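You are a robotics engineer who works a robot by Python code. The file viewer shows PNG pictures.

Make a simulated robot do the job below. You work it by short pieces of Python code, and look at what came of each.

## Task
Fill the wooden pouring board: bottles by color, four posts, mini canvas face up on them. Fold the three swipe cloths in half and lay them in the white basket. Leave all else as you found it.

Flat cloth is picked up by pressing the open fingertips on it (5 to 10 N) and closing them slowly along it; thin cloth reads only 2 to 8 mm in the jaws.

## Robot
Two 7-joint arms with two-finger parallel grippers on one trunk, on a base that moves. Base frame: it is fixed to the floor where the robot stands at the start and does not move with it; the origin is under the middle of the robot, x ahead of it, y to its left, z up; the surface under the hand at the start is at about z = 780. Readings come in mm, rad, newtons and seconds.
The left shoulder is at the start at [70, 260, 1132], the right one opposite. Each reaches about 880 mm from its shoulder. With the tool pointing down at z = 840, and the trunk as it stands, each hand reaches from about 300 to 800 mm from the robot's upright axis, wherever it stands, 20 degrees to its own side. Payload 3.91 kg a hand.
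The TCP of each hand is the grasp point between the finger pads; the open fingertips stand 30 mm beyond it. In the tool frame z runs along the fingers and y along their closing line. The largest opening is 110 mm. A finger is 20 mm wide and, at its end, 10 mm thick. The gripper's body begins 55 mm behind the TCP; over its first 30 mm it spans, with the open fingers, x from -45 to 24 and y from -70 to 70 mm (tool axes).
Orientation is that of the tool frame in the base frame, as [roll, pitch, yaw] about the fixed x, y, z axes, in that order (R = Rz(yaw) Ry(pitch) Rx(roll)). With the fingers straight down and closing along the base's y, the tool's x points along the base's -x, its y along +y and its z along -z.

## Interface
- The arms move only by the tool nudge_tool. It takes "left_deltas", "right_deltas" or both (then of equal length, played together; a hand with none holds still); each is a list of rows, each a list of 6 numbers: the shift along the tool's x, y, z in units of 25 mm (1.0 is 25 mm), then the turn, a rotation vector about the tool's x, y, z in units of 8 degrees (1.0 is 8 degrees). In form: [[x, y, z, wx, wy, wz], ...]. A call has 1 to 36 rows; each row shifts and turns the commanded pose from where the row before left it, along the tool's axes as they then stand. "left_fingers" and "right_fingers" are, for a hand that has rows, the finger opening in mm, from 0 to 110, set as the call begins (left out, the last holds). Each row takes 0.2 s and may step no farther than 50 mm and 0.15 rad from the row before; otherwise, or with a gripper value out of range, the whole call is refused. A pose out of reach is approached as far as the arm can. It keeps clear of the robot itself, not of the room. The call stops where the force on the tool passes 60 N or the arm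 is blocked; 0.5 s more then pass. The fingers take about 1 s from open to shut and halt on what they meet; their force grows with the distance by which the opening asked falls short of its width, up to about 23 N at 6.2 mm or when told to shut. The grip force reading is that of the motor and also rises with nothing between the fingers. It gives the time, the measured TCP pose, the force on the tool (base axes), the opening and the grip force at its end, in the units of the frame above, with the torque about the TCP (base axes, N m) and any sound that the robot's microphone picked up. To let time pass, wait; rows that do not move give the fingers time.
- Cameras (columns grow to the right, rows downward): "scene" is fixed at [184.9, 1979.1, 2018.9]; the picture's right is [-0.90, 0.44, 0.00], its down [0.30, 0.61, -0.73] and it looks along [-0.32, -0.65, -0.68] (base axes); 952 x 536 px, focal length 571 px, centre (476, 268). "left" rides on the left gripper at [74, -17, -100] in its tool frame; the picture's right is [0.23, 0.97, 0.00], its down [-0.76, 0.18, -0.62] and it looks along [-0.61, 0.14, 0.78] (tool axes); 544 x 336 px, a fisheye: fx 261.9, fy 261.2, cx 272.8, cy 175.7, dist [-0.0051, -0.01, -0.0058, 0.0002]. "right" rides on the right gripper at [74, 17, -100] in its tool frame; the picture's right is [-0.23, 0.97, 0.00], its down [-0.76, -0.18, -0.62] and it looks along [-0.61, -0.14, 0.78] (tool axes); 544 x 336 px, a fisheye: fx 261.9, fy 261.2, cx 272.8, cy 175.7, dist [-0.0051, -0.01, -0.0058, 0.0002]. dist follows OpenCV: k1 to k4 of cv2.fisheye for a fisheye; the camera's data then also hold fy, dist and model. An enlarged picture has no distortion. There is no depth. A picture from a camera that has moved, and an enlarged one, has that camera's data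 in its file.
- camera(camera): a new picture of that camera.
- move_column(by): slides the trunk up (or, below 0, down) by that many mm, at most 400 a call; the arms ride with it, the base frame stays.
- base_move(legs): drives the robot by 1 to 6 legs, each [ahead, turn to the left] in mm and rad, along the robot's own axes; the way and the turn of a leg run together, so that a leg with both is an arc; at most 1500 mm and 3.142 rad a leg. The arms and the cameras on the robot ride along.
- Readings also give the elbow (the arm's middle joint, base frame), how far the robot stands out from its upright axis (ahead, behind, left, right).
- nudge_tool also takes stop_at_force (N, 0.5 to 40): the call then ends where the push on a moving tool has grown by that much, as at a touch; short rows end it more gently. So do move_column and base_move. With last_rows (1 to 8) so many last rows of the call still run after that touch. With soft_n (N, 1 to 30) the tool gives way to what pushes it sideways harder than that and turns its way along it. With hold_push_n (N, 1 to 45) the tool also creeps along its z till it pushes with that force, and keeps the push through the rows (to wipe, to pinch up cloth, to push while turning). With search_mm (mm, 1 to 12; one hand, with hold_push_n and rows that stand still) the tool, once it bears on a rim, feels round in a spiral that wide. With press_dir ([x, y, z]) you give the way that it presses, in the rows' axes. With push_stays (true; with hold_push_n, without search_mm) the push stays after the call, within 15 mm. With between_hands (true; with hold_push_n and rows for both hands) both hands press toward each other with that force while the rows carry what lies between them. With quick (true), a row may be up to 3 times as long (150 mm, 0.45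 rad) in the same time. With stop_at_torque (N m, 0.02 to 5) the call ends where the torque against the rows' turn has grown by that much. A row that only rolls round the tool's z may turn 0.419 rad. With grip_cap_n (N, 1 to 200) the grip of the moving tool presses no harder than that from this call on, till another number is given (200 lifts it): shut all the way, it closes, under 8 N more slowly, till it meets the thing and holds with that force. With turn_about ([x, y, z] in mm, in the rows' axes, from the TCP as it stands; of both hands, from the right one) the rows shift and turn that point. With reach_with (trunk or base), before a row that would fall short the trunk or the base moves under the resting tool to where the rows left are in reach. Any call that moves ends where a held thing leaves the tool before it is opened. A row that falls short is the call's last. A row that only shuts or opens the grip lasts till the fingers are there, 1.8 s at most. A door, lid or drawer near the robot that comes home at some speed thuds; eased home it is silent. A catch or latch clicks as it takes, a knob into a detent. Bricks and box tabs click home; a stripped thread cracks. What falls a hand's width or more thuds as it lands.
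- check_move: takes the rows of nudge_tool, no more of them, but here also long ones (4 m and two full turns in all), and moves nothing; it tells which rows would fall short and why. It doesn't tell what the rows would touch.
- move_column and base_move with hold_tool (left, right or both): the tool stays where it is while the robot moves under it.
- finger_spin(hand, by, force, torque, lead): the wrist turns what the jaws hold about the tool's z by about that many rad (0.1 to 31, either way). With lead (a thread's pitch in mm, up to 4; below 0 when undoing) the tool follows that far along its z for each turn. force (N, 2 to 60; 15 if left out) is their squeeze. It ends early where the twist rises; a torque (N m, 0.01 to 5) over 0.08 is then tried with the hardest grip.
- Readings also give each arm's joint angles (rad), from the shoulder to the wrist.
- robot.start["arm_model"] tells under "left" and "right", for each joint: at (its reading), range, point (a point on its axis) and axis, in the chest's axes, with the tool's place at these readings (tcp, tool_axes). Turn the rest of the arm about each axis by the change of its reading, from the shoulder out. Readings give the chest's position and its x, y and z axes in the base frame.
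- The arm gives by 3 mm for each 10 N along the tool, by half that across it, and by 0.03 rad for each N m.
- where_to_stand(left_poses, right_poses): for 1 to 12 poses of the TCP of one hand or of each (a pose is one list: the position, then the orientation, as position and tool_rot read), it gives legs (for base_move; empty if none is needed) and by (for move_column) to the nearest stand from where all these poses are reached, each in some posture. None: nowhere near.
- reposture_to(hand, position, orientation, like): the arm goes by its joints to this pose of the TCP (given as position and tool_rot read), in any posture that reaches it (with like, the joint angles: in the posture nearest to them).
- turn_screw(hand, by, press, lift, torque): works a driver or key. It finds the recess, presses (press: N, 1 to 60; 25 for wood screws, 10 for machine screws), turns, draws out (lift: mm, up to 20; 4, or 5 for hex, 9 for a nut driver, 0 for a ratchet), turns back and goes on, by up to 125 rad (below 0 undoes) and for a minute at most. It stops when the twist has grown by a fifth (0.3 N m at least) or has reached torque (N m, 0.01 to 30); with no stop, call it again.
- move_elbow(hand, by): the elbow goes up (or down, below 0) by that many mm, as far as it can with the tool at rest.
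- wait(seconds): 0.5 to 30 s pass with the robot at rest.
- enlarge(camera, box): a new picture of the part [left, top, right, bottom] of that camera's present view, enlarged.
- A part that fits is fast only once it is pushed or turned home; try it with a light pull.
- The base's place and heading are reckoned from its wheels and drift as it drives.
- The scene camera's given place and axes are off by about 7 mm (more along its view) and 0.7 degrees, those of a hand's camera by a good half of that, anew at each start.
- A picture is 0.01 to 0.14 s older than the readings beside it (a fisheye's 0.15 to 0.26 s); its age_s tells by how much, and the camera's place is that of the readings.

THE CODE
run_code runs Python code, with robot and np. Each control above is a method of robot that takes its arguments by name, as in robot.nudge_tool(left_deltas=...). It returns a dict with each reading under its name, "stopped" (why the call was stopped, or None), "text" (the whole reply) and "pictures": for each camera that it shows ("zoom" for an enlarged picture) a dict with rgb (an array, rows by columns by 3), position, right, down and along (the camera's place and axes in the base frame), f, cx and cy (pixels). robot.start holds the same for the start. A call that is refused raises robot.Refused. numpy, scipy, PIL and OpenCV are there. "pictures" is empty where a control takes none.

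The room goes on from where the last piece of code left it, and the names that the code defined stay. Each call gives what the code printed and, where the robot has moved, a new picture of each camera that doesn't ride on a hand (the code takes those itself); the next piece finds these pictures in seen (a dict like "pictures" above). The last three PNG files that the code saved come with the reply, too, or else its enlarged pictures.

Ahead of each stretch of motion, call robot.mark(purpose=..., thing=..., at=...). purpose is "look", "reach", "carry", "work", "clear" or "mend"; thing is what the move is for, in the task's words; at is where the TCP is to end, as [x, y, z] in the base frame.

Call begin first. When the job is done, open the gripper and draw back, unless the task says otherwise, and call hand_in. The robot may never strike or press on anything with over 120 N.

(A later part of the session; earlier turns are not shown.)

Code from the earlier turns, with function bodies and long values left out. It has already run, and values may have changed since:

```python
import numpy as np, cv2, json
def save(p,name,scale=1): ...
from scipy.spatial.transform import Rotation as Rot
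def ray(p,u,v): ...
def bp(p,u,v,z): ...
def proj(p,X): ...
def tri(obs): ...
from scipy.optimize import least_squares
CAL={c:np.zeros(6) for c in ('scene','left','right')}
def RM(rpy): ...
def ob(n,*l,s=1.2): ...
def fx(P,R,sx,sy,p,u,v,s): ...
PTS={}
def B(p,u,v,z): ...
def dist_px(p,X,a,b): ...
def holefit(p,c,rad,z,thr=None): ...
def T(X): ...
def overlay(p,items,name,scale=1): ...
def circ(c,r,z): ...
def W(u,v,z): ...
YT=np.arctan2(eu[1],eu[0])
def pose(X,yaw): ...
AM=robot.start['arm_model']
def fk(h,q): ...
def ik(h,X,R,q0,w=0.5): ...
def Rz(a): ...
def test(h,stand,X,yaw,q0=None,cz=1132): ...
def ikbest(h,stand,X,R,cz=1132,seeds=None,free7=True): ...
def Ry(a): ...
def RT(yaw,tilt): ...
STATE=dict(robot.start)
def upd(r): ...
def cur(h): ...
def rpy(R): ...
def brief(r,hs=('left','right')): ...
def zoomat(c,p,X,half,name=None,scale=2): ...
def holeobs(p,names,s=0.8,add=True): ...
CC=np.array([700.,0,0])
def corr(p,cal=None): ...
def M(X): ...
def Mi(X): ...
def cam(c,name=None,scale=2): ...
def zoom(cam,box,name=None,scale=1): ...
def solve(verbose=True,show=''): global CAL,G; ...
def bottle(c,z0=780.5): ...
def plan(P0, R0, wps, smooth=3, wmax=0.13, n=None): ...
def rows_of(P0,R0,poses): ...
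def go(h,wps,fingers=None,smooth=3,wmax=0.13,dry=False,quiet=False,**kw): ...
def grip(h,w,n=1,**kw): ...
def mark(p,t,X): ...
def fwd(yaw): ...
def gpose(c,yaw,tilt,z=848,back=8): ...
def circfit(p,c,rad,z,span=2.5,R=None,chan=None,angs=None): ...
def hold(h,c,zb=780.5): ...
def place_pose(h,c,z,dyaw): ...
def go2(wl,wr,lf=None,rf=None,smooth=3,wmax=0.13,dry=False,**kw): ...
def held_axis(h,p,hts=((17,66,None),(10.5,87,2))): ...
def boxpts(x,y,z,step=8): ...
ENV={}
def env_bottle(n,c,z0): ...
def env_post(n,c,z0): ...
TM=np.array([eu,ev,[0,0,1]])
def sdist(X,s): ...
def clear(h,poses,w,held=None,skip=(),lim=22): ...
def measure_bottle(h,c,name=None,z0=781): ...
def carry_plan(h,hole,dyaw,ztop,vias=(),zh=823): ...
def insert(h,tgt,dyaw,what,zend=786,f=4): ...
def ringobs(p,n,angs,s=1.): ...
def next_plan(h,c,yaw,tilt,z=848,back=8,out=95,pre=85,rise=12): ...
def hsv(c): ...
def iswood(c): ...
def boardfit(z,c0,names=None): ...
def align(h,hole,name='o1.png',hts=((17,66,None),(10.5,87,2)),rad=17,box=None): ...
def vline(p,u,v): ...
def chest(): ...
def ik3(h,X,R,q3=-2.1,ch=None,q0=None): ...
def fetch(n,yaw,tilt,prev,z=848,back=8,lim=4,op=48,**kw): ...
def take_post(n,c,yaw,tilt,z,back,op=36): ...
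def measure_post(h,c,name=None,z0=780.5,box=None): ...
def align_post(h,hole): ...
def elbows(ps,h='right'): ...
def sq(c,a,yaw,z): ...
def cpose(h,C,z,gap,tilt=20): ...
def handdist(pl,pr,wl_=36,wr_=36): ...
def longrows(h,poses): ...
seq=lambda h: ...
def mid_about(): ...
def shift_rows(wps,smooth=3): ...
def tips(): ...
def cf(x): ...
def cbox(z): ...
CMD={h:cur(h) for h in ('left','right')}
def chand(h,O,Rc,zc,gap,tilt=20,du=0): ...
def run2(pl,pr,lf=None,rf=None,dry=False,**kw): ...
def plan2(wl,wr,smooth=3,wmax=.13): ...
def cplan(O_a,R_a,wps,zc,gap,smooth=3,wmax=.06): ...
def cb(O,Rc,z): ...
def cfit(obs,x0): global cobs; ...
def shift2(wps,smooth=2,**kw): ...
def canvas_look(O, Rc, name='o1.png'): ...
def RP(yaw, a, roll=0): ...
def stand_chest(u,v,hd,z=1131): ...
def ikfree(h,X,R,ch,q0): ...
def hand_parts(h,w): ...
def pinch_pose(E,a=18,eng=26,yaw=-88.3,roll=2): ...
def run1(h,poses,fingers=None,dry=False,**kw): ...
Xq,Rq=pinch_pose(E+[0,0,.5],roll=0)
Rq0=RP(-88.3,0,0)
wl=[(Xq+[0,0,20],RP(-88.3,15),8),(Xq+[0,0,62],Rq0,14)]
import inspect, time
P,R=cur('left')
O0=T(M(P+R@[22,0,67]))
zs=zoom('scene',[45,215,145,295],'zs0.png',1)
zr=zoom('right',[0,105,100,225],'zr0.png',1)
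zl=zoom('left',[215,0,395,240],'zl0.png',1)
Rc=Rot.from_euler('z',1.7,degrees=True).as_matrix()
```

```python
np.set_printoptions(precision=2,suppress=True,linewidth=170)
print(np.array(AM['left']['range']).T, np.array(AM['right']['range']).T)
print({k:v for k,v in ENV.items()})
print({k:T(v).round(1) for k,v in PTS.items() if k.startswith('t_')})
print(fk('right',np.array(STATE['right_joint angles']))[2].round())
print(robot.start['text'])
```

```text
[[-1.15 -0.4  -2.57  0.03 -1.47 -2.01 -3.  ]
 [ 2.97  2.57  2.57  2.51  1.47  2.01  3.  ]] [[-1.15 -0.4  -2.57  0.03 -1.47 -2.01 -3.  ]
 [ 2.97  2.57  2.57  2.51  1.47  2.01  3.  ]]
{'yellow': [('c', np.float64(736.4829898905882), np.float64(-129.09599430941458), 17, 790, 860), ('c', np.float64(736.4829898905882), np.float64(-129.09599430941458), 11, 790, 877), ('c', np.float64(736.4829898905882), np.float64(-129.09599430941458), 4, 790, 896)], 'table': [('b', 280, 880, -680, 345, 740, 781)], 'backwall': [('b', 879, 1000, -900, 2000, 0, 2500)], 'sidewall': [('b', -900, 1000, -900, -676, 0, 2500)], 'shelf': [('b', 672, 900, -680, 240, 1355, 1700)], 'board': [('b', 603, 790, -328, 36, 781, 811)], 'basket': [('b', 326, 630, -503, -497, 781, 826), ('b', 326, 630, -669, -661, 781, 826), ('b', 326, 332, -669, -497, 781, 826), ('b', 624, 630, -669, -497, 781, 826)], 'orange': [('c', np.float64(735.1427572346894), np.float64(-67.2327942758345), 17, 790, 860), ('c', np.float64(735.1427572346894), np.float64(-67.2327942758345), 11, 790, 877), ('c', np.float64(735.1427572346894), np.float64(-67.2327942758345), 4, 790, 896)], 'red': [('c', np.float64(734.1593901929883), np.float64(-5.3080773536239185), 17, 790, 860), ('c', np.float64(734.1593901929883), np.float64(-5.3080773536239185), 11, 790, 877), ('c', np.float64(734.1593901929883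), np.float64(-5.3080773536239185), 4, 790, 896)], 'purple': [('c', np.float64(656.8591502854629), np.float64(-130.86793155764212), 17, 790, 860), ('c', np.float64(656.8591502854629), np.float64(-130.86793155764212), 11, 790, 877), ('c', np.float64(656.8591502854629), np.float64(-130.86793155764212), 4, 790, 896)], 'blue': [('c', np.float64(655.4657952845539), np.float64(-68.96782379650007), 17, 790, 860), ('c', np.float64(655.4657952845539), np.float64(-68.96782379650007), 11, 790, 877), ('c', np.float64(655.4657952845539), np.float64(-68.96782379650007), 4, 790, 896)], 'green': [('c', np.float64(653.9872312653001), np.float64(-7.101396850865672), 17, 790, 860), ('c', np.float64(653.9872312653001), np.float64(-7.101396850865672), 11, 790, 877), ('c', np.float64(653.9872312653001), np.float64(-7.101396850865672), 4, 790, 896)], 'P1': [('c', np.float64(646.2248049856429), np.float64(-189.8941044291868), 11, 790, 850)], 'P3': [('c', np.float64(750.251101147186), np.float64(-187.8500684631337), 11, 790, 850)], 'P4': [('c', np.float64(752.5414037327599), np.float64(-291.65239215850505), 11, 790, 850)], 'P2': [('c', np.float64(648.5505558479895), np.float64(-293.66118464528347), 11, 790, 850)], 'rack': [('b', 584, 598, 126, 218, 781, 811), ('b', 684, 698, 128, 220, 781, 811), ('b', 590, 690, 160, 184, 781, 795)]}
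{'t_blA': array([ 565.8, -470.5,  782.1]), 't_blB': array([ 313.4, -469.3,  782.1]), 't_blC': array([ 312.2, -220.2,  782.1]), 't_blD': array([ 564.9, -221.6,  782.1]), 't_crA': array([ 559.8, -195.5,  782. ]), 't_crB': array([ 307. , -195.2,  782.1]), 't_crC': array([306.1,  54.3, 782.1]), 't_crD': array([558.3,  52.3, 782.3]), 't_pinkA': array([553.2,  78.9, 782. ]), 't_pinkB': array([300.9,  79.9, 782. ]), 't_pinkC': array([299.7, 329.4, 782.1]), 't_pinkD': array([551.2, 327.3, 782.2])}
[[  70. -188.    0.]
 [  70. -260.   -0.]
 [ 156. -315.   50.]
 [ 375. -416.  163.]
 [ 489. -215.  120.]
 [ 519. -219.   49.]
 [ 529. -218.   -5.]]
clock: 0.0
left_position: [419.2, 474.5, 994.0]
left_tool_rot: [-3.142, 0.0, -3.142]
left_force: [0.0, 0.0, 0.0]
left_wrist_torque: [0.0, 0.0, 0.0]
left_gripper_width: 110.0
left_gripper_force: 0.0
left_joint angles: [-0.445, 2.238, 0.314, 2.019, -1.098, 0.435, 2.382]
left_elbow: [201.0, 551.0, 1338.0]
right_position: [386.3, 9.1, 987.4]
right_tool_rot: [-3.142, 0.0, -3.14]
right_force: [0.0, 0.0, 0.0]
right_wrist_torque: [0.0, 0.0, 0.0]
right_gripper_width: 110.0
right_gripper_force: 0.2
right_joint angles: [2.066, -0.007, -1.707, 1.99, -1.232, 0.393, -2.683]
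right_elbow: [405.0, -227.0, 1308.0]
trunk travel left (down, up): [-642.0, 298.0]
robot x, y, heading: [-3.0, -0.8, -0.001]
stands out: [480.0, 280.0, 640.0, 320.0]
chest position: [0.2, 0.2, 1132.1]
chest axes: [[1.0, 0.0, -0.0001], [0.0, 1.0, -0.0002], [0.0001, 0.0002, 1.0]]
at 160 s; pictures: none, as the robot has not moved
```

```python
RG=np.array(AM['left']['range'])
def pairR(psi,tau,side):
    # psi: direction right->left hand (deg rel. table); tau: fingers lean away from robot about the pair axis
    ax=fwd(psi);R=RT(psi if side=='left' else psi-180,0)
    return Rot.from_rotvec(-np.radians(tau)*ax).as_matrix()@R
def pair(c,psi,s,ztip,tau):
    out={}
    for h,sg in(('left',1),('right',-1)):
        R=pairR(psi,tau,h);tip=W(c[0],c[1],ztip)+sg*s*fwd(psi);out[h]=(tip-R@[0,0,30],R)
    return out
print(T(pairR(0,30,'left')[:,2]),T(pairR(0,30,'left')[:,0]),T(pairR(0,30,'right')[:,0]))
def ikb(h,X,R,ch,q0,pw=8):
    c,A=ch;Xc=A.T@(X-c);Rc=A.T@R;mid=RG.mean(1);half=(RG[:,1]-RG[:,0])/2
    def f(q):
        p,Rq,_=fk(h,q);return np.r_[p-Xc,300*Rot.from_matrix(Rq@Rc.T).as_rotvec(),((q-mid)/half)**3*1.5]
    s=least_squares(f,np.clip(q0,RG[:,0]+.01,RG[:,1]-.01),bounds=(RG[:,0],RG[:,1]),max_nfev=60);P=fk(h,s.x)[2]@A.T+c
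    return s.x,round(float(np.linalg.norm(s.fun[:6])),1),T(P[3]).round(),round(float(np.minimum(s.x-RG[:,0],RG[:,1]-s.x).min()),2)
q0s={'left':[1.8,.4,-2,1.7,-1,0.2,1.0],'right':[1.8,.4,-2,1.7,-1,.2,1.0]}
t0=time.time()
for (u0,v0) in ((0,-20),(60,-60),(100,-100)):
  for hd in (-45,-60):
    print('stand',u0,v0,hd)
    for nm,pp in (('blue',pair((439,-345),0,100,781,0)),('bask0',pair((477,-640),0,100,890,35)),('bask1',pair((477,-548),0,100,790,18))):
        for h in('left','right'):
            print('  ',nm,h,ikb(h,*pp[h],stand_chest(u0,v0,hd),q0s[h]))
print(time.time()-t0)
```

```text
[ 0.   -0.5  -0.87] [ 1. -0.  0.] [-1.  0. -0.]
stand 0 -20 -45
   blue left (array([ 1.7 ,  0.18, -2.1 ,  1.25, -1.12,  0.28,  0.31]), 0.0, array([ 528., -122., 1164.]), 0.35)
   blue right (array([ 1.71, -0.07, -1.99,  1.62, -1.14,  0.12,  2.48]), 0.0, array([ 168., -479., 1171.]), 0.33)
   bask0 left (array([ 1.57, -0.26, -2.57,  0.21, -0.27,  0.77,  0.64]), 27.3, array([ 409., -221., 1107.]), 0.0)
   bask0 right (array([ 1.85, -0.06, -2.24,  1.11, -1.3 , -0.02,  1.94]), 0.0, array([ 158., -479., 1217.]), 0.16)
   bask1 left (array([ 1.51, -0.24, -2.57,  0.29, -0.58,  0.81,  0.4 ]), 18.0, array([ 414., -216., 1084.]), 0.0)
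   bask1 right (array([ 1.7 , -0.05, -2.13,  1.16, -1.23,  0.05,  2.01]), 0.0, array([ 162., -488., 1163.]), 0.24)
stand 0 -20 -60
   blue left (array([ 1.74,  0.61, -2.1 ,  1.62, -1.14,  0.12,  0.48]), 0.0, array([ 590., -134., 1171.]), 0.33)
   blue right (array([ 1.68, -0.39, -1.96,  1.26, -1.19,  0.22,  2.2 ]), 0.0, array([ 126., -419., 1155.]), 0.01)
   bask0 left (array([ 1.6 ,  0.24, -1.69,  0.62, -0.92,  0.17, -0.05]), 0.0, array([ 499., -246., 1139.]), 0.55)
   bask0 right (array([ 1.34, -0.33, -0.7 ,  0.54, -1.05, -1.5 ,  0.61]), 0.1, array([ 106., -440., 1074.]), 0.07)
   bask1 left (array([ 1.54,  0.29, -1.84,  0.76, -1.04,  0.18,  0.02]), 0.0, array([ 516., -231., 1113.]), 0.42)
   bask1 right (array([ 1.09, -0.39, -0.45,  0.64, -1.02, -1.63,  0.53]), 0.0, array([ 104., -408.,  996.]), 0.01)
stand 60 -60 -45
   blue left (array([ 1.74,  0.25, -2.08,  1.61, -1.09,  0.14,  0.57]), 0.0, array([ 602., -141., 1179.]), 0.37)
   blue right (array([ 1.73, -0.05, -1.98,  1.92, -1.12,  0.01,  2.73]), 0.0, array([ 224., -523., 1178.]), 0.28)
   bask0 left (array([ 1.63, -0.12, -1.83,  0.57, -0.84,  0.26,  0.08]), 0.0, array([ 502., -242., 1145.]), 0.28)
   bask0 right (array([ 1.98,  0.  , -2.29,  1.56, -1.27, -0.05,  2.27]), 0.0, array([ 192., -530., 1263.]), 0.2)
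   bask1 left (array([ 1.55, -0.06, -1.88,  0.7 , -1.03,  0.21,  0.07]), 0.0, array([ 521., -229., 1113.]), 0.34)
   bask1 right (array([ 1.78,  0.03, -2.16,  1.58, -1.2 , -0.03,  2.31]), 0.0, array([ 199., -549., 1193.]), 0.27)
stand 60 -60 -60
   blue left (array([ 1.76,  0.63, -2.1 ,  1.92, -1.13,  0.01,  0.72]), 0.0, array([ 653., -166., 1177.]), 0.34)
   blue right (array([ 1.7 , -0.31, -1.93,  1.63, -1.16,  0.1 ,  2.47]), 0.0, array([ 169., -482., 1166.]), 0.09)
   bask0 left (array([ 1.6 ,  0.42, -1.63,  1.18, -0.94, -0.1 ,  0.22]), 0.0, array([ 608., -238., 1141.]), 0.52)
   bask0 right (array([ 1.86, -0.3 , -2.15,  1.13, -1.31, -0.04,  1.94]), 0.0, array([ 159., -481., 1216.]), 0.11)
   bask1 left (array([ 1.58,  0.44, -1.83,  1.27, -1.03, -0.01,  0.32]), 0.0, array([ 614., -231., 1126.]), 0.44)
   bask1 right (array([ 1.69, -0.29, -2.07,  1.17, -1.25,  0.03,  2.  ]), 0.0, array([ 162., -491., 1160.]), 0.11)
stand 100 -100 -45
   blue left (array([ 1.76,  0.29, -2.08,  1.86, -1.09,  0.05,  0.75]), 0.0, array([ 650., -168., 1185.]), 0.38)
   blue right (array([ 1.74, -0.11, -1.97,  2.09, -1.12, -0.06,  2.94]), 0.0, array([ 276., -546., 1180.]), 0.07)
   bask0 left (array([ 1.6 ,  0.07, -1.63,  1.06, -0.94, -0.07,  0.2 ]), 0.0, array([ 599., -237., 1141.]), 0.47)
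   bask0 right (array([ 2.05, -0.  , -2.31,  1.83, -1.25, -0.06,  2.49]), 0.0, array([ 227., -560., 1288.]), 0.21)
   bask1 left (array([ 1.58,  0.1 , -1.84,  1.16, -1.03,  0.01,  0.31]), 0.0, array([ 606., -229., 1125.]), 0.44)
   bask1 right (array([ 1.82,  0.03, -2.18,  1.82, -1.19, -0.08,  2.53]), 0.0, array([ 238., -587., 1207.]), 0.27)
stand 100 -100 -60
   blue left (array([ 1.77,  0.64, -2.11,  2.13, -1.13, -0.08,  0.91]), 0.0, array([ 695., -203., 1179.]), 0.34)
   blue right (array([ 1.71, -0.32, -1.91,  1.84, -1.16,  0.03,  2.67]), 0.0, array([ 211., -519., 1170.]), 0.08)
   bask0 left (array([ 1.64,  0.5 , -1.68,  1.48, -0.95, -0.21,  0.42]), 0.0, array([ 666., -254., 1150.]), 0.52)
   bask0 right (array([ 1.97, -0.26, -2.18,  1.48, -1.28, -0.04,  2.21]), 0.0, array([ 184., -523., 1254.]), 0.14)
   bask1 left (array([ 1.61,  0.51, -1.86,  1.56, -1.03, -0.12,  0.52]), 0.0, array([ 669., -251., 1135.]), 0.44)
   bask1 right (array([ 1.76, -0.24, -2.08,  1.49, -1.23, -0.02,  2.25]), 0.0, array([ 189., -542., 1183.]), 0.16)
1.5129749774932861
at 160 s; pictures: none, as the robot has not moved
```

```python
hc=np.array([699.4,-240.8]);Rpl=RP(1.3,0);offc=np.array([22.5,0,67])
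Xpl=W(hc[0],hc[1],858.5)-Rpl@offc;print(T(Xpl))
for (u0,v0) in ((0,-20),(40,-40),(70,-50)):
  for hd in (-10,-20,-30,-40,-52):
    print(u0,v0,hd,ikb('left',Xpl,Rpl,stand_chest(u0,v0,hd),[1.29,-.25,-2,1.1,-.4,-1.7,.85]))
print()
for (u0,v0) in ((40,-40),(70,-50)):
  for nm,pp,hds in (('cream v',pair((433,-71),90,100,781,0),(0,-10)),('cream u',pair((433,-71),0,100,781,0),(-20,)),('pink v',pair((426,204),90,100,781,0),(20,35))):
    for hd in hds:
        for h in('left','right'):
            print(u0,v0,nm,hd,h,ikb(h,*pp[h],stand_chest(u0,v0,hd),q0s[h]))
```

```text
[ 632.93 -264.81  858.5 ]
0 -20 -10 (array([ 1.22, -0.39, -2.12,  0.85,  0.16, -1.53,  0.35]), 0.0, array([ 393.,    3., 1000.]), 0.01)
0 -20 -20 (array([ 1.28, -0.17, -1.94,  1.1 , -0.45, -1.73,  0.87]), 0.0, array([ 451.,   -6., 1013.]), 0.23)
0 -20 -30 (array([ 1.24,  0.08, -1.82,  1.33, -0.51, -1.91,  0.88]), 0.0, array([ 500.,   -6., 1000.]), 0.1)
0 -20 -40 (array([ 1.3 ,  0.31, -2.02,  1.55, -0.  , -2.01,  0.59]), 5.9, array([ 548.,  -24., 1021.]), 0.0)
0 -20 -52 (array([ 1.3 ,  0.62, -2.03,  1.73, -0.  , -2.01,  0.65]), 39.8, array([ 593.,  -37., 1032.]), 0.0)
40 -40 -10 (array([ 1.27, -0.34, -2.03,  1.1 , -0.31, -1.72,  0.76]), 0.0, array([ 450.,   -2., 1013.]), 0.06)
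40 -40 -20 (array([ 1.23, -0.11, -1.88,  1.3 , -0.5 , -1.9 ,  0.88]), 0.0, array([498.,  -5., 999.]), 0.11)
40 -40 -30 (array([ 1.3 ,  0.1 , -2.05,  1.51, -0.  , -2.01,  0.57]), 7.2, array([ 549.,  -21., 1016.]), 0.0)
40 -40 -40 (array([ 1.31,  0.34, -2.05,  1.65, -0.  , -2.01,  0.61]), 40.6, array([ 593.,  -34., 1022.]), 0.0)
40 -40 -52 (array([ 1.31,  0.65, -2.06,  1.84, -0.  , -2.01,  0.68]), 72.5, array([ 638.,  -45., 1036.]), 0.0)
70 -50 -10 (array([ 1.24, -0.31, -1.96,  1.21, -0.46, -1.84,  0.85]), 0.0, array([ 482.,   -4., 1005.]), 0.09)
70 -50 -20 (array([ 1.21, -0.09, -1.87,  1.41, -0.45, -2.  ,  0.82]), 0.0, array([529.,  -7., 990.]), 0.0)
70 -50 -30 (array([ 1.3 ,  0.11, -2.06,  1.56, -0.  , -2.01,  0.58]), 31.7, array([ 580.,  -29., 1015.]), 0.0)
70 -50 -40 (array([ 1.31,  0.35, -2.06,  1.71, -0.  , -2.01,  0.63]), 64.3, array([ 624.,  -40., 1021.]), 0.0)
70 -50 -52 (array([ 1.31,  0.67, -2.08,  1.9 , -0.  , -2.01,  0.7 ]), 95.3, array([ 670.,  -50., 1037.]), 0.0)

40 -40 cream v 0 left (array([ 1.76,  0.09, -2.05,  2.08, -1.08, -0.05,  1.93]), 0.0, array([ 485.,  228., 1190.]), 0.39)
40 -40 cream v 0 right (array([ 1.77,  0.26, -2.09,  2.19, -1.08, -0.1 ,  1.85]), 0.0, array([ 478., -371., 1190.]), 0.33)
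40 -40 cream v -10 left (array([ 1.77,  0.26, -2.09,  2.26, -1.08, -0.13,  2.09]), 0.0, array([ 529.,  210., 1190.]), 0.26)
40 -40 cream v -10 right (array([ 1.76,  0.08, -2.05,  2.01, -1.08, -0.01,  1.71]), 0.0, array([ 432., -377., 1189.]), 0.39)
40 -40 cream u -20 left (array([ 1.76,  0.3 , -2.08,  1.9 , -1.09,  0.03,  0.34]), 0.0, array([ 567.,  135., 1186.]), 0.38)
40 -40 cream u -20 right (array([ 1.41, -0.23, -1.67,  1.7 , -1.47, -0.06,  3.  ]), 79.5, array([ 391., -321., 1069.]), 0.0)
40 -40 pink v 20 left (array([ 1.76,  0.43, -2.09,  1.92, -1.1 ,  0.02,  1.1 ]), 0.0, array([ 302.,  473., 1183.]), 0.37)
40 -40 pink v 20 right (array([ 1.74, -0.07, -2.  ,  1.85, -1.1 ,  0.04,  2.25]), 0.0, array([ 526.,  -82., 1182.]), 0.33)
40 -40 pink v 35 left (array([ 1.74,  0.08, -2.06,  1.61, -1.09,  0.15,  0.91]), 0.0, array([ 255.,  432., 1180.]), 0.38)
40 -40 pink v 35 right (array([ 1.76,  0.19, -2.06,  2.13, -1.09, -0.07,  2.48]), 0.0, array([ 578.,  -36., 1188.]), 0.38)
70 -50 cream v 0 left (array([ 1.77,  0.09, -2.06,  2.2 , -1.08, -0.1 ,  2.04]), 0.0, array([ 515.,  216., 1191.]), 0.31)
70 -50 cream v 0 right (array([ 1.77,  0.2 , -2.09,  2.27, -1.07, -0.14,  1.99]), 0.0, array([ 511., -359., 1192.]), 0.24)
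70 -50 cream v -10 left (array([ 1.78,  0.23, -2.12,  2.37, -1.07, -0.2 ,  2.2 ]), 0.0, array([ 558.,  189., 1193.]), 0.15)
70 -50 cream v -10 right (array([ 1.76,  0.05, -2.04,  2.11, -1.08, -0.06,  1.82]), 0.0, array([ 465., -374., 1190.]), 0.39)
70 -50 cream u -20 left (array([ 1.77,  0.3 , -2.08,  2.02, -1.08, -0.02,  0.45]), 0.0, array([ 597.,  126., 1188.]), 0.38)
70 -50 cream u -20 right (array([ 1.37, -0.24, -1.67,  1.72, -1.47, -0.07,  3.  ]), 98.8, array([ 419., -326., 1056.]), 0.0)
70 -50 pink v 20 left (array([ 1.77,  0.49, -2.1 ,  2.03, -1.11, -0.03,  1.13]), 0.0, array([ 315.,  481., 1183.]), 0.36)
70 -50 pink v 20 right (array([ 1.74, -0.13, -1.98,  1.88, -1.11,  0.03,  2.34]), 0.0, array([ 544.,  -71., 1180.]), 0.27)
70 -50 pink v 35 left (array([ 1.75,  0.15, -2.07,  1.74, -1.08,  0.1 ,  0.96]), 0.0, array([ 268.,  443., 1184.]), 0.38)
70 -50 pink v 35 right (array([ 1.76,  0.11, -2.04,  2.14, -1.09, -0.08,  2.58]), 0.0, array([ 592.,  -19., 1188.]), 0.37)
at 160 s; pictures: none, as the robot has not moved
```

```python
CANV=boxpts((22.5-64,22.5+64),(-9,9),(67-64,67+64),8)
def clear2(h,poses,w,extra=None,skip=(),lim=25):
    parts=hand_parts(h,w);out={}
    if extra is not None: parts['held']=extra
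    pp=[poses[0]]
    for a,b in zip(poses[:-1],poses[1:]): pp+=[((a[0]+b[0])/2,a[1]),b]
    for i,(P,R) in enumerate(pp):
        for k,X in parts.items():
            Y=(X@R.T+M(P))@TM.T
            for n,ss in ENV.items():
                if n in skip: continue
                d=min(sdist(Y,s) for s in ss)
                if d<lim and d<out.get((k,n),(1e9,))[0]: out[(k,n)]=(round(float(d),1),i//2)
    print(' clear',h,out)
def basepose(): x,y,hd=STATE['robot x, y, heading'];return np.array([x,y,0.]),hd
def ride(pose,leg,n=10,base=None):
    b,hd=base or basepose();out=[]
    for f in np.linspace(0,1,n+1):
        a=leg[1]*f;d=leg[0]*f;ch=d*np.sinc(a/2/np.pi);nb=b+ch*np.array([np.cos(hd+a/2),np.sin(hd+a/2),0])
        out.append((nb+Rz(a)@(pose[0]-b),Rz(a)@pose[1]))
    return out,(nb,hd+a)
def track(h,poses,ch,q0,step=2):
    q=np.array(q0,float);c,A=ch;mid=RG.mean(1);half=(RG[:,1]-RG[:,0])/2
    for i,(X,R) in enumerate(poses):
        if i%step and i!=len(poses)-1: continue
        Xc=A.T@(X-c);Rc=A.T@R;qp=q.copy()
        def f(q):
            p,Rq,_=fk(h,q);return np.r_[p-Xc,300*Rot.from_matrix(Rq@Rc.T).as_rotvec(),((q-mid)/half)**3*.6,(q-qp)*2]
        s=least_squares(f,np.clip(q,RG[:,0]+.01,RG[:,1]-.01),bounds=(RG[:,0],RG[:,1]),max_nfev=60);q=s.x;P=fk(h,q)[2]@A.T+c
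        print('  ',i,q,round(float(np.linalg.norm(s.fun[:6])),1),'elbow',T(P[3]).round())
    return q
P,R=cur('left');CMD['left']=(P,R)
w1=[(P+[0,0,30],R,12),(W(672,122,942),RP(-30,0),18)]
p1=plan(P,R,w1,3,0.09);run1('left',p1,dry=True);clear2('left',p1,18,CANV)
leg=[-145,-0.40]
rl,nb=ride(p1[-1],leg);clear2('left',rl,18,CANV);rr,_=ride(cur('right'),leg);clear2('right',rr,38)
print('base',T(nb[0]),np.degrees(nb[1]-YT),'left',T(rl[-1][0]),'right',T(rr[-1][0]))
q=track('left',p1,chest(),STATE['left_joint angles'],4)
w2=[(Xpl+W(-8,12,82),Rpl,20),(Xpl+[0,0,20],Rpl,12)]
p2=plan(*rl[-1],w2,3,0.09);clear2('left',p2,18,CANV)
track('left',p2,(nb[0]+[0,0,1130],Rz(nb[1])),q,3);handdist(p2,[rr[-1]]*len(p2),18,38)
print('right elbow after',T(ride((np.array(STATE['right_elbow'],float),np.eye(3)),leg)[0][-1][0]))
```

```text
16 every row is in reach
 clear left {}
 clear left {}
 clear right {}
base [4.75 5.92 0.  ] -22.85687399612792 left [545.56 -65.8  942.  ] right [ 431.55 -405.16  991.8 ]
   0 [ 0.92  1.01 -1.28  1.57 -0.26  0.99 -0.63] 0.0 elbow [ 399.  546. 1000.]
   4 [ 0.86  1.07 -1.2   1.74 -0.16  0.78 -0.52] 0.0 elbow [ 380.  558. 1004.]
   8 [ 0.73  1.08 -1.16  2.02  0.06  0.21 -0.5 ] 0.0 elbow [360. 560. 986.]
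   12 [ 0.61  0.93 -1.13  2.22  0.28 -0.37 -0.7 ] 0.0 elbow [367. 528. 935.]
   15 [ 0.52  0.77 -1.09  2.28  0.46 -0.62 -0.97] 0.0 elbow [372. 485. 886.]
 clear left {('finger', 'P2'): (9.2, 17), ('held', 'P1'): (19.5, 17), ('held', 'P3'): (19.5, 17), ('held', 'P4'): (19.5, 17), ('held', 'P2'): (19.5, 17)}
   0 [ 0.51  0.74 -1.08  2.28  0.49 -0.64 -1.01] 0.0 elbow [408. 373. 878.]
   3 [ 0.46  0.38 -1.02  2.16  0.83 -0.76 -1.51] 0.0 elbow [376. 256. 813.]
   6 [ 0.48  0.01 -0.98  1.88  1.16 -0.64 -1.89] 0.0 elbow [338. 125. 803.]
   9 [ 0.58 -0.28 -0.92  1.44  1.33 -0.42 -1.9 ] 0.0 elbow [317.  19. 842.]
   12 [ 0.74 -0.4  -1.    0.97  1.46 -0.44 -1.64] 0.1 elbow [325. -34. 892.]
   15 [ 0.78 -0.4  -1.14  0.76  1.45 -0.54 -1.41] 0.1 elbow [330. -37. 899.]
   17 [ 0.8  -0.4  -1.24  0.67  1.44 -0.62 -1.3 ] 0.0 elbow [332. -40. 904.]
 hands apart [286, 279, 269, 252, 231, 211, 192, 171, 147, 120, 93, 76, 69, 71, 74, 78, 81, 82]
right elbow after [ 191.04 -520.48 1294.  ]
at 160 s; pictures: scene
```

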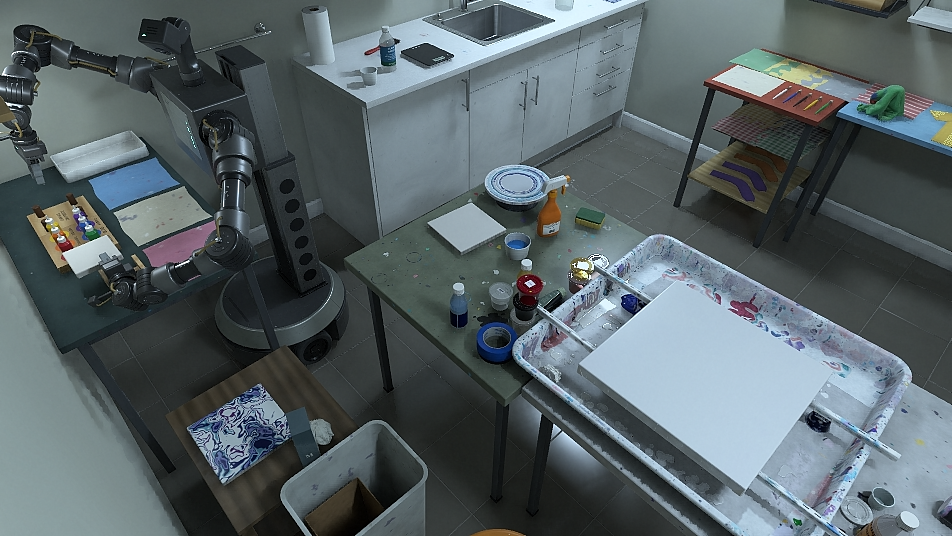

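```python
mark('carry','mini canvas',Xpl)
r=run1('left',p1)
time.sleep(.4);pl_=cam('left','l.png')
```

```text
t=163.6 stopped=None
 left T=[671.84 121.89 942.7 ] F=[0.5, -0.9, -1.2] w=17.6 g=18.1 q=[0.524, 0.771, -1.089, 2.288, 0.456, -0.628, -0.962] elbow=[372.6  484.65 886.  ]
 left joints allow a turn about the tool's z of: [1.92, -3.84]
 err [-0.16 -0.11  0.7 ] [-0.15  0.35  0.16] F [ 0.24 -1.   -1.2 ]
at 164 s; pictures: scene, l.png
```

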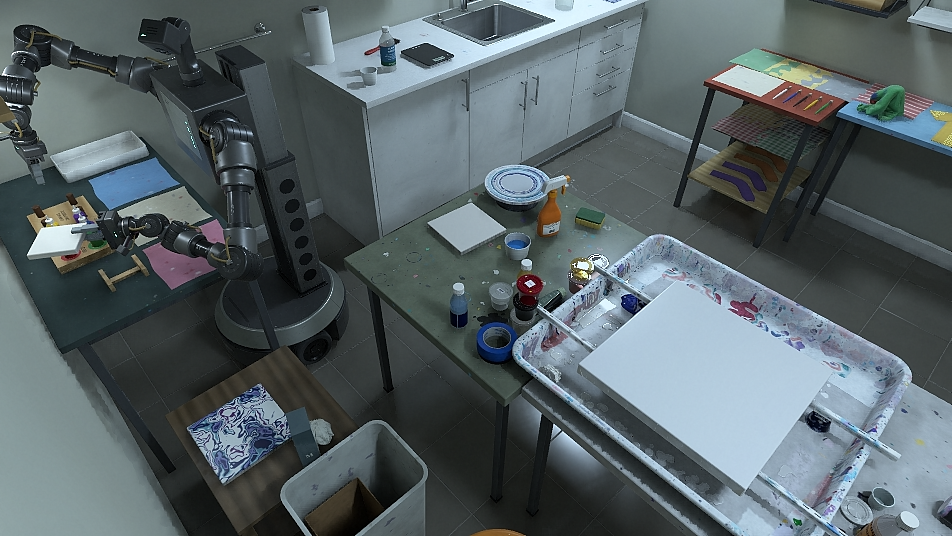

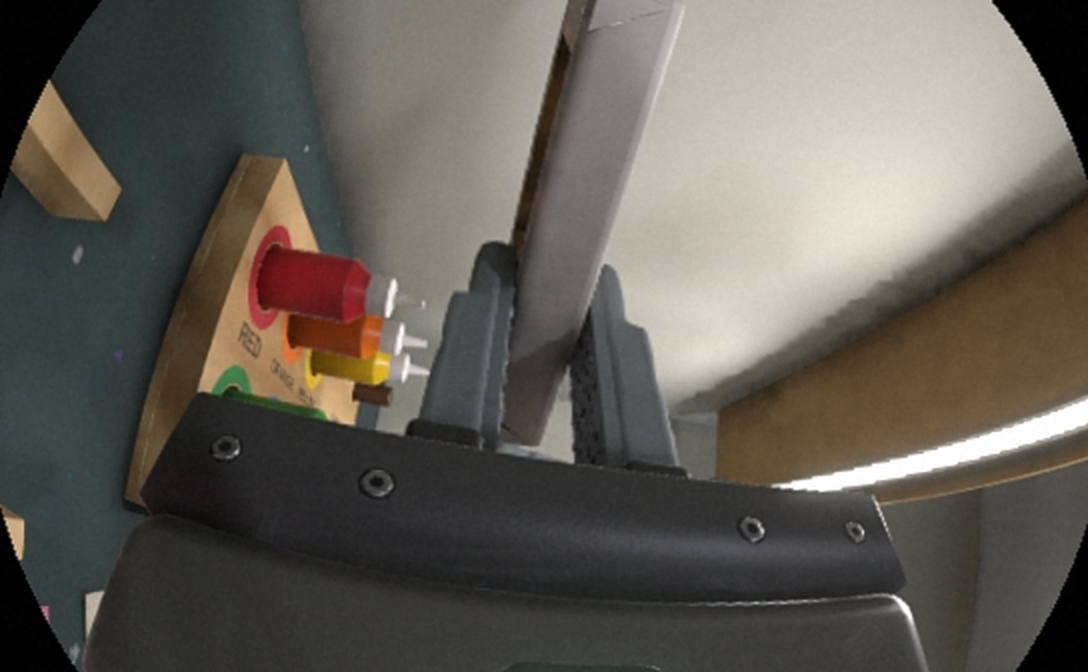

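```python
def jac(h,q):
    p,R,_=fk(h,q);J=np.zeros((6,7))
    for i in range(7):
        d=np.zeros(7);d[i]=1e-5;p2,R2,_=fk(h,q+d);J[:3,i]=(p2-p)/1e-5;J[3:,i]=300*Rot.from_matrix(R2@R.T).as_rotvec()/1e-5
    return J
def step_to(h,q,Xc,Rc):
    for _ in range(6):
        p,R,_=fk(h,q);e=np.r_[Xc-p,300*Rot.from_matrix(Rc@R.T).as_rotvec()]
        if np.linalg.norm(e)<.05: break
        J=jac(h,q);free=np.ones(7,bool)
        for _ in range(3):
            Jf=J*free;dq=Jf.T@np.linalg.solve(Jf@Jf.T+25*np.eye(6),e);bad=((q+dq<RG[:,0]+.01)|(q+dq>RG[:,1]-.01))&free
            if not bad.any(): break
            free&=~bad
        q=np.clip(q+dq,RG[:,0]+.01,RG[:,1]-.01)
    p,R,_=fk(h,q);return q,np.linalg.norm(np.r_[Xc-p,300*Rot.from_matrix(Rc@R.T).as_rotvec()])
def track(h,poses,ch,q0,step=3,show=True):
    q=np.array(q0,float);c,A=ch;E=[];Q=[];er=[]
    for i,(X,R) in enumerate(poses):
        q,e=step_to(h,q,A.T@(X-c),A.T@R);el=T(fk(h,q)[2][3]@A.T+c);E.append(el);Q.append(q);er.append(e)
        if show and step and (i%step==0 or i==len(poses)-1): print('  ',i,q,round(float(e),1),'elbow',el.round())
    E=np.array(E);Q=np.array(Q);mg=np.minimum(Q-RG[:,0],RG[:,1]-Q).min(0)
    if show: print('  ',h,'end',q,'elbow',E[-1].round(),'min',E.min(0).round(),'max',E.max(0).round(),'margin j%d %.2f'%(mg.argmin()+1,mg.min()),'err %.1f'%max(er))
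    return q
def swivel(h,q,dz):
    q=np.array(q,float);p0,R0,P=fk(h,q);z0=P[3][2]
    for _ in range(400):
        n=np.linalg.svd(jac(h,q))[2][-1];z=fk(h,q)[2][3][2]
        if (z-z0-dz)*np.sign(dz)>=0: break
        if (fk(h,q+.01*n)[2][3][2]-z)*dz<0: n=-n
        q2=q+.015*n
        if (q2<RG[:,0]+.02).any() or (q2>RG[:,1]-.02).any(): print('limit at',z-z0);break
        q,_=step_to(h,q2,p0,R0)
    return q
rl,nb=ride(CMD['left'],leg);p2=plan(*rl[-1],[(Xpl+W(-8,12,82),Rpl,20),(Xpl,Rpl,12)],3,0.09)
for dz in (100,160,220,280):
    q=swivel('left',STATE['left_joint angles'],dz);print(dz,q)
    track('left',p2,(nb[0]+[0,0,1130],Rz(nb[1])),q,0)
```

```text
100 [ 1.08  0.8  -1.93  2.29  1.04 -0.63 -0.95]
   left end [ 0.84 -0.39 -1.44  0.56  1.42 -0.8  -1.11] elbow [337. -39. 907.] min [325. -39. 832.] max [495. 346. 980.] margin j2 0.01 err 6.5
160 [ 1.37  0.65 -2.42  2.28  1.43 -0.64 -0.94]
   left end [ 0.84 -0.39 -1.46  0.56  1.42 -0.82 -1.1 ] elbow [338. -39. 907.] min [324. -39. 834.] max [ 532.  289. 1039.] margin j5 0.01 err 6.5
limit at 162.43567902904394
220 [ 1.38  0.64 -2.44  2.28  1.44 -0.64 -0.94]
   left end [ 0.84 -0.39 -1.44  0.56  1.42 -0.8  -1.11] elbow [337. -39. 907.] min [324. -39. 833.] max [ 531.  291. 1038.] margin j2 0.01 err 6.5
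limit at 162.43567902904394
280 [ 1.38  0.64 -2.44  2.28  1.44 -0.64 -0.94]
   left end [ 0.84 -0.39 -1.44  0.56  1.42 -0.8  -1.11] elbow [337. -39. 907.] min [324. -39. 833.] max [ 531.  291. 1038.] margin j2 0.01 err 6.5
at 164 s; pictures: none, as the robot has not moved
```

```python
ch2=(nb[0]+[0,0,1130],Rz(nb[1]))
def selfmotion(h,q,ch,n=120,sg=1):
    q=np.array(q,float);p0,R0,_=fk(h,q);prev=None;out=[]
    for k in range(n):
        nv=np.linalg.svd(jac(h,q))[2][-1]
        if prev is None: nv=nv*sg
        elif nv@prev<0: nv=-nv
        prev=nv;q2=q+.05*nv
        if (q2<RG[:,0]+.02).any() or (q2>RG[:,1]-.02).any(): break
        q,_=step_to(h,q2,p0,R0);out.append(q)
    return out
qg=ikb('left',Xpl,Rpl,ch2,[1.29,-.25,-2,1.1,-.4,-1.7,.85])[0];print(qg)
S=selfmotion('left',qg,ch2,sg=-1)[::-1]+[qg]+selfmotion('left',qg,ch2)
for q in S[::6]: print(q,T(fk('left',q)[2][3]@ch2[1].T+ch2[0]).round())
Xh=Xpl+W(-10,0,85)
qh=ikb('left',Xh,Rpl,ch2,qg)[0];print('hover',qh)
q0=np.array(STATE['left_joint angles'])
jp=[]
for f in np.linspace(0,1,13):
    q=q0+f*(qh-q0);p,R_,P_=fk('left',q);X=ch2[1]@p+ch2[0];Rr=ch2[1]@R_;jp.append((X,Rr))
    print(round(f,2),T(X).round(),'z-axis',T(Rr[:,2]),'up',T(Rr[:,1]),'elbow',T(P_[3]@ch2[1].T+ch2[0]).round())
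clear2('left',jp,18,CANV,lim=50);handdist(jp,[rr[-1]]*len(jp),18,38)
```

```text
[ 1.26 -0.17 -1.92  1.06 -0.43 -1.74  0.84]
[ 0.85 -0.38 -1.51  0.56  1.42 -0.87 -1.08] [342. -38. 908.]
[ 0.91 -0.35 -1.71  0.56  1.41 -1.07 -0.98] [356. -33. 914.]
[ 0.97 -0.32 -1.89  0.6   1.39 -1.27 -0.88] [372. -28. 923.]
[ 1.03 -0.3  -2.06  0.66  1.33 -1.45 -0.75] [390. -23. 937.]
[ 1.11 -0.27 -2.18  0.75  1.22 -1.59 -0.58] [409. -19. 954.]
[ 1.17 -0.24 -2.23  0.85  1.06 -1.67 -0.39] [426. -13. 972.]
[ 1.22 -0.21 -2.23  0.94  0.86 -1.71 -0.2 ] [438.  -8. 986.]
[ 1.25 -0.19 -2.2   1.01  0.65 -1.73 -0.01] [448.  -3. 996.]
[ 1.26 -0.17 -2.14  1.06  0.42 -1.74  0.18] [ 454.    1. 1003.]
[ 1.27 -0.16 -2.08  1.09  0.19 -1.74  0.36] [ 457.    3. 1006.]
[ 1.27 -0.16 -2.02  1.09 -0.04 -1.74  0.54] [ 458.    3. 1008.]
[ 1.27 -0.16 -1.96  1.08 -0.27 -1.74  0.71] [ 457.    0. 1009.]
[ 1.26 -0.18 -1.9   1.05 -0.5  -1.73  0.9 ] [ 452.   -5. 1009.]
[ 1.26 -0.21 -1.86  0.99 -0.72 -1.72  1.08] [ 445.  -14. 1010.]
[ 1.26 -0.25 -1.84  0.91 -0.94 -1.7   1.27] [ 435.  -27. 1012.]
[ 1.27 -0.31 -1.87  0.82 -1.12 -1.65  1.47] [ 421.  -43. 1016.]
[ 1.28 -0.38 -1.96  0.72 -1.27 -1.54  1.65] [ 403.  -61. 1022.]
hover [ 1.35 -0.09 -1.75  1.29 -0.4  -1.86  0.63]
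0.0 [544. -68. 944.] z-axis [ 0.6 -0.8 -0. ] up [ 0. -0.  1.] elbow [410. 382. 886.]
0.08 [ 550. -100.  912.] z-axis [ 0.6  -0.79 -0.12] up [ 0.13 -0.05  0.99] elbow [424. 352. 882.]
0.17 [ 555. -129.  884.] z-axis [ 0.6  -0.76 -0.23] up [ 0.25 -0.1   0.96] elbow [438. 321. 882.]
0.25 [ 559. -155.  859.] z-axis [ 0.61 -0.72 -0.33] up [ 0.34 -0.14  0.93] elbow [451. 289. 885.]
0.33 [ 562. -178.  840.] z-axis [ 0.62 -0.66 -0.41] up [ 0.41 -0.17  0.9 ] elbow [464. 257. 892.]
0.42 [ 568. -197.  826.] z-axis [ 0.65 -0.59 -0.47] up [ 0.46 -0.19  0.87] elbow [474. 224. 903.]
0.5 [ 574. -213.  819.] z-axis [ 0.7  -0.51 -0.51] up [ 0.48 -0.19  0.85] elbow [483. 192. 916.]
0.58 [ 583. -225.  819.] z-axis [ 0.75 -0.41 -0.51] up [ 0.48 -0.18  0.86] elbow [489. 160. 932.]
0.67 [ 593. -235.  827.] z-axis [ 0.82 -0.32 -0.48] up [ 0.46 -0.16  0.88] elbow [493. 129. 951.]
0.75 [ 603. -244.  843.] z-axis [ 0.88 -0.22 -0.42] up [ 0.4  -0.13  0.91] elbow [494.  99. 972.]
0.83 [ 613. -251.  868.] z-axis [ 0.94 -0.13 -0.31] up [ 0.3  -0.09  0.95] elbow [492.  71. 994.]
0.92 [ 620. -258.  902.] z-axis [ 0.98 -0.05 -0.17] up [ 0.17 -0.05  0.98] elbow [ 488.   43. 1018.]
1.0 [ 623. -265.  943.] z-axis [ 1.    0.02 -0.  ] up [0. 0. 1.] elbow [ 480.   18. 1042.]
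 clear left {('held', 'purple'): (-14.8, 2), ('held', 'blue'): (13.7, 1), ('held', 'yellow'): (35.2, 1), ('held', 'green'): (47.8, 0), ('held', 'P1'): (-10.1, 3), ('held', 'P3'): (-10.0, 10), ('held', 'board'): (-15.0, 3), ('held', 'P2'): (-10.5, 9), ('finger', 'board'): (-11.3, 8), ('body', 'table'): (15.2, 6), ('held', 'table'): (-20.5, 5), ('finger', 'table'): (5.1, 6), ('finger', 'P1'): (38.6, 5), ('cam', 'table'): (40.9, 5), ('finger', 'P2'): (18.3, 10), ('held', 'P4'): (2.8, 10)}
 hands apart [287, 275, 259, 249, 226, 206, 190, 171, 149, 125, 102, 79, 56]
at 164 s; pictures: none, as the robot has not moved
```

```python
def evalpath(h,poses,ch,q0):
    q=np.array(q0,float);c,A=ch;E=[];Q=[];er=[]
    for X,R in poses:
        q,e=step_to(h,q,A.T@(X-c),A.T@R);E.append(T(fk(h,q)[2][3]@A.T+c));Q.append(q);er.append(e)
    E=np.array(E);Q=np.array(Q);mg=np.minimum(Q-RG[:,0],RG[:,1]-Q).min(0)
    return q,E,mg,max(er)
t0=time.time()
qs={dz:(swivel('left',STATE['left_joint angles'],dz) if dz else np.array(STATE['left_joint angles'])) for dz in (0,110)}
for lg in ([-145,-.4],[-110,-.4],[-145,-.55],[-110,-.55],[-180,-.6],[-145,-.7]):
    rl,nb=ride(CMD['left'],lg)
    for dz in (0,110):
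      for zc,zt in ((1130,940),(1130,1020),(1230,1040)):
        st=(rl[-1][0]+[0,0,zc-1130],rl[-1][1])
        p2=plan(*st,[(Xpl+W(-8,12,zt-858),Rpl,25),(Xpl,Rpl,25)],3,0.11)
        q,E,mg,er=evalpath('left',p2,(nb[0]+[0,0,zc],Rz(nb[1])),qs[dz])
        print(lg,dz,zc,zt,q,'elbow end',E[-1].round(),'min z',E[:,2].min().round(),'j%d %.2f'%(mg.argmin()+1,mg.min()),'err %.1f'%er)
print(time.time()-t0)
```

```text
[-145, -0.4] 0 1130 940 [ 0.7  -0.35 -1.06  0.82  1.34 -0.43 -1.38] elbow end [326. -17. 876.] min z 796.0 j2 0.05 err 21.8
[-145, -0.4] 0 1130 1020 [ 0.86 -0.38 -1.53  0.56  1.42 -0.9  -1.07] elbow end [343. -37. 909.] min z 802.0 j2 0.02 err 25.4
[-145, -0.4] 0 1230 1040 [ 0.86 -0.39 -2.07  0.28  0.76 -1.25 -0.1 ] elbow end [332. -34. 997.] min z 896.0 j2 0.01 err 21.2
[-145, -0.4] 110 1130 940 [ 0.85 -0.38 -1.5   0.56  1.42 -0.86 -1.08] elbow end [341. -38. 908.] min z 827.0 j5 0.02 err 5.9
[-145, -0.4] 110 1130 1020 [ 0.84 -0.39 -1.47  0.56  1.42 -0.83 -1.1 ] elbow end [339. -39. 907.] min z 830.0 j2 0.01 err 25.3
[-145, -0.4] 110 1230 1040 [ 0.86 -0.39 -2.07  0.28  0.76 -1.25 -0.1 ] elbow end [332. -34. 997.] min z 927.0 j2 0.01 err 5.5
[-110, -0.4] 0 1130 940 [ 0.58 -0.38 -0.97  1.    1.37 -0.28 -1.57] elbow end [327. -17. 853.] min z 789.0 j2 0.02 err 21.3
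[-110, -0.4] 0 1130 1020 [ 0.57 -0.31 -1.01  1.08  1.35 -0.33 -1.57] elbow end [338.   2. 843.] min z 794.0 j2 0.09 err 51.8
[-110, -0.4] 0 1230 1040 [ 0.84 -0.37 -2.14  0.41  1.04 -1.37 -0.33] elbow end [368. -31. 988.] min z 889.0 j2 0.02 err 23.0
[-110, -0.4] 110 1130 940 [ 0.62 -0.35 -1.07  0.97  1.42 -0.38 -1.52] elbow end [340. -15. 858.] min z 814.0 j5 0.04 err 21.4
[-110, -0.4] 110 1130 1020 [ 0.63 -0.28 -1.13  1.05  1.41 -0.45 -1.51] elbow end [355.   5. 850.] min z 818.0 j5 0.04 err 51.9
[-110, -0.4] 110 1230 1040 [ 0.84 -0.37 -2.14  0.41  1.04 -1.37 -0.33] elbow end [368. -31. 988.] min z 914.0 j2 0.04 err 20.7
[-145, -0.55] 0 1130 940 [ 0.61 -0.37 -0.72  0.95  1.36 -0.17 -1.6 ] elbow end [308. -45. 861.] min z 793.0 j2 0.03 err 0.0
[-145, -0.55] 0 1130 1020 [ 0.6  -0.39 -0.66  0.97  1.32 -0.11 -1.63] elbow end [301. -47. 860.] min z 800.0 j2 0.01 err 0.0
[-145, -0.55] 0 1230 1040 [ 0.76 -0.39 -1.61  0.13  1.2  -0.89 -0.57] elbow end [312. -66. 983.] min z 893.0 j2 0.01 err 0.0
[-145, -0.55] 110 1130 940 [ 0.62 -0.36 -0.74  0.94  1.37 -0.19 -1.59] elbow end [311. -44. 862.] min z 818.0 j5 0.02 err 0.0
[-145, -0.55] 110 1130 1020 [ 0.59 -0.39 -0.65  0.97  1.32 -0.11 -1.64] elbow end [300. -47. 860.] min z 822.0 j2 0.01 err 0.0
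[-145, -0.55] 110 1230 1040 [ 0.76 -0.39 -1.6   0.13  1.19 -0.88 -0.56] elbow end [311. -67. 984.] min z 918.0 j2 0.01 err 0.0
[-110, -0.55] 0 1130 940 [ 0.52 -0.38 -0.73  1.1   1.39 -0.12 -1.71] elbow end [316. -43. 843.] min z 785.0 j5 0.01 err 0.0
[-110, -0.55] 0 1130 1020 [ 0.51 -0.39 -0.72  1.11  1.38 -0.11 -1.72] elbow end [314. -44. 843.] min z 792.0 j2 0.02 err 21.3
[-110, -0.55] 0 1230 1040 [ 0.67 -0.39 -1.3   0.33  1.44 -0.59 -0.93] elbow end [332. -67. 970.] min z 885.0 j2 0.01 err 0.9
[-110, -0.55] 110 1130 940 [ 0.51 -0.39 -0.71  1.11  1.38 -0.1  -1.72] elbow end [313. -44. 843.] min z 806.0 j2 0.01 err 0.0
[-110, -0.55] 110 1130 1020 [ 0.51 -0.39 -0.7   1.11  1.37 -0.09 -1.72] elbow end [311. -44. 843.] min z 806.0 j2 0.01 err 21.2
[-110, -0.55] 110 1230 1040 [ 0.67 -0.39 -1.29  0.33  1.44 -0.58 -0.93] elbow end [332. -68. 970.] min z 907.0 j2 0.01 err 0.0
[-180, -0.6] 0 1130 940 [ 0.69 -0.32 -0.68  0.84  1.34 -0.21 -1.52] elbow end [303. -47. 874.] min z 800.0 j5 0.05 err 0.0
[-180, -0.6] 0 1130 1020 [ 0.67 -0.35 -0.61  0.86  1.3  -0.14 -1.56] elbow end [295. -49. 872.] min z 807.0 j5 0.03 err 0.0
[-180, -0.6] 0 1230 1040 [ 0.78 -0.37 -1.17  0.15  1.24 -0.53 -0.76] elbow end [294. -71. 996.] min z 900.0 j2 0.03 err 12.8
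[-180, -0.6] 110 1130 940 [ 0.7  -0.31 -0.74  0.82  1.36 -0.25 -1.49] elbow end [308. -46. 875.] min z 829.0 j5 0.02 err 0.0
[-180, -0.6] 110 1130 1020 [ 0.67 -0.34 -0.62  0.86  1.31 -0.15 -1.55] elbow end [296. -49. 872.] min z 834.0 j5 0.02 err 0.0
[-180, -0.6] 110 1230 1040 [ 0.78 -0.38 -1.14  0.13  1.24 -0.51 -0.76] elbow end [293. -74. 998.] min z 929.0 j5 0.02 err 12.9
[-145, -0.7] 0 1130 940 [ 0.54 -0.28 -0.6   1.17  1.39 -0.13 -1.74] elbow end [314. -45. 835.] min z 788.0 j5 0.02 err 0.0
[-145, -0.7] 0 1130 1020 [ 0.52 -0.31 -0.52  1.19  1.33 -0.07 -1.77] elbow end [303. -47. 834.] min z 793.0 j5 0.02 err 0.0
[-145, -0.7] 0 1230 1040 [ 0.56 -0.34 -0.48  0.7   1.31  0.07 -1.35] elbow end [303. -62. 946.] min z 888.0 j5 0.02 err 0.0
[-145, -0.7] 110 1130 940 [ 0.54 -0.27 -0.6   1.17  1.39 -0.14 -1.74] elbow end [316. -44. 835.] min z 804.0 j5 0.01 err 0.0
[-145, -0.7] 110 1130 1020 [ 0.52 -0.3  -0.53  1.19  1.34 -0.08 -1.77] elbow end [304. -47. 834.] min z 804.0 j5 0.01 err 0.0
[-145, -0.7] 110 1230 1040 [ 0.56 -0.34 -0.49  0.7   1.31  0.06 -1.35] elbow end [304. -62. 946.] min z 904.0 j5 0.01 err 0.0
3.5052030086517334
at 164 s; pictures: none, as the robot has not moved
```

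```python
print(np.array(AM['left']['axis']).round(2));print(np.array(AM['left']['point']).round())
lg=[-145,-.42];rl,nb=ride(CMD['left'],lg);ch2=(nb[0]+[0,0,1130],Rz(nb[1]));q0=np.array(STATE['left_joint angles'])
st=rl[-1];print(T(st[0]))
res=[]
rng=np.random.default_rng(0);t0=time.time()
for k in range(260):
    via=(W(rng.uniform(520,720),rng.uniform(-300,50),rng.uniform(940,1120)),RP(rng.uniform(-60,25),rng.uniform(-25,25),rng.uniform(-30,30)),30)
    p2=plan(*st,[via,(Xpl+W(-8,12,82),Rpl,30),(Xpl,Rpl,30)],2,0.13)
    q,E,mg,er=evalpath('left',p2,ch2,q0)
    res.append((E[:,2].min(),E[-1,2],mg.min(),er,len(p2),T(via[0]).round(),T(via[1][:,2]),T(via[1][:,1]),q))
res.sort(key=lambda a:-a[0])
for a in res[:12]: print(*[np.round(x,2) for x in a])
print(time.time()-t0)
```

```text
[[ 0.   -1.   -0.  ]
 [ 0.9   0.   -0.43]
 [-0.27 -0.79 -0.56]
 [-0.04  0.59 -0.81]
 [-0.66 -0.62 -0.42]
 [-0.69  0.72  0.  ]
 [ 0.   -0.    1.  ]]
[[ 70. 188.   0.]
 [ 70. 260.   0.]
 [100. 349.  64.]
 [200. 551. 206.]
 [395. 452. 123.]
 [419. 474.  52.]
 [419. 474.  -3.]]
[544.45 -75.23 942.  ]
911.75 999.44 0.12 0.05 16 [ 618.  -65. 1007.] [ 0.51 -0.76 -0.39] [ 0.2  -0.34  0.92] [ 1.26 -0.17 -2.2   1.05  0.61 -1.75  0.03]
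901.08 1011.16 0.01 104.4 16 [ 566.  -57. 1065.] [ 0.67 -0.63 -0.4 ] [ 0.16 -0.4   0.9 ] [ 1.25 -0.26 -1.82  0.87 -1.1  -1.7   1.42]
898.95 1007.6 0.11 0.05 19 [ 672. -121. 1107.] [ 0.56 -0.78 -0.29] [0.51 0.04 0.86] [ 1.25 -0.17 -1.85  1.04 -0.66 -1.75  1.02]
898.3 1008.22 0.01 2.05 17 [ 528.  -44. 1051.] [ 0.53 -0.83 -0.19] [0.5  0.12 0.86] [ 1.25 -0.21 -1.82  0.97 -0.88 -1.74  1.21]
897.98 1259.02 0.01 321.57 22 [ 527.   45. 1087.] [ 0.62 -0.73 -0.3 ] [ 0.38 -0.06  0.92] [-1.11  2.56  0.94  2.19 -0.61 -1.25  1.19]
896.77 1011.92 0.01 142.31 19 [ 574. -171. 1093.] [ 0.47 -0.82 -0.33] [ 0.31 -0.2   0.93] [ 1.25 -0.27 -1.82  0.85 -1.13 -1.69  1.45]
896.18 980.62 0.08 0.04 20 [ 673. -186. 1094.] [ 0.5  -0.86 -0.12] [0.24 0.01 0.97] [ 1.2  -0.21 -2.26  0.91  1.01 -1.72 -0.32]
896.03 1021.08 0.01 66.31 19 [ 530.  -70. 1114.] [ 0.57 -0.79 -0.22] [ 0.35 -0.01  0.94] [ 1.28 -0.38 -1.96  0.7  -1.34 -1.54  1.73]
894.94 968.26 0.05 0.05 19 [ 706. -186.  998.] [ 0.53 -0.83 -0.17] [0.42 0.08 0.9 ] [ 1.16 -0.24 -2.25  0.83  1.16 -1.68 -0.47]
894.91 974.08 0.06 0.05 17 [ 671. -146. 1046.] [ 0.64 -0.74 -0.2 ] [0.3  0.   0.95] [ 1.18 -0.23 -2.26  0.87  1.09 -1.7  -0.41]
894.72 991.18 0.08 82.07 20 [ 699.    1. 1036.] [ 0.87 -0.46 -0.18] [ 0.06 -0.28  0.96] [ 1.24 -0.19 -2.24  0.99  0.83 -1.74 -0.15]
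894.06 1008.57 0.14 0.04 20 [ 708. -107. 1106.] [ 0.83 -0.51 -0.23] [ 0.05 -0.35  0.94] [ 1.27 -0.13 -1.98  1.11 -0.18 -1.76  0.64]
27.352294921875
at 164 s; pictures: none, as the robot has not moved
```

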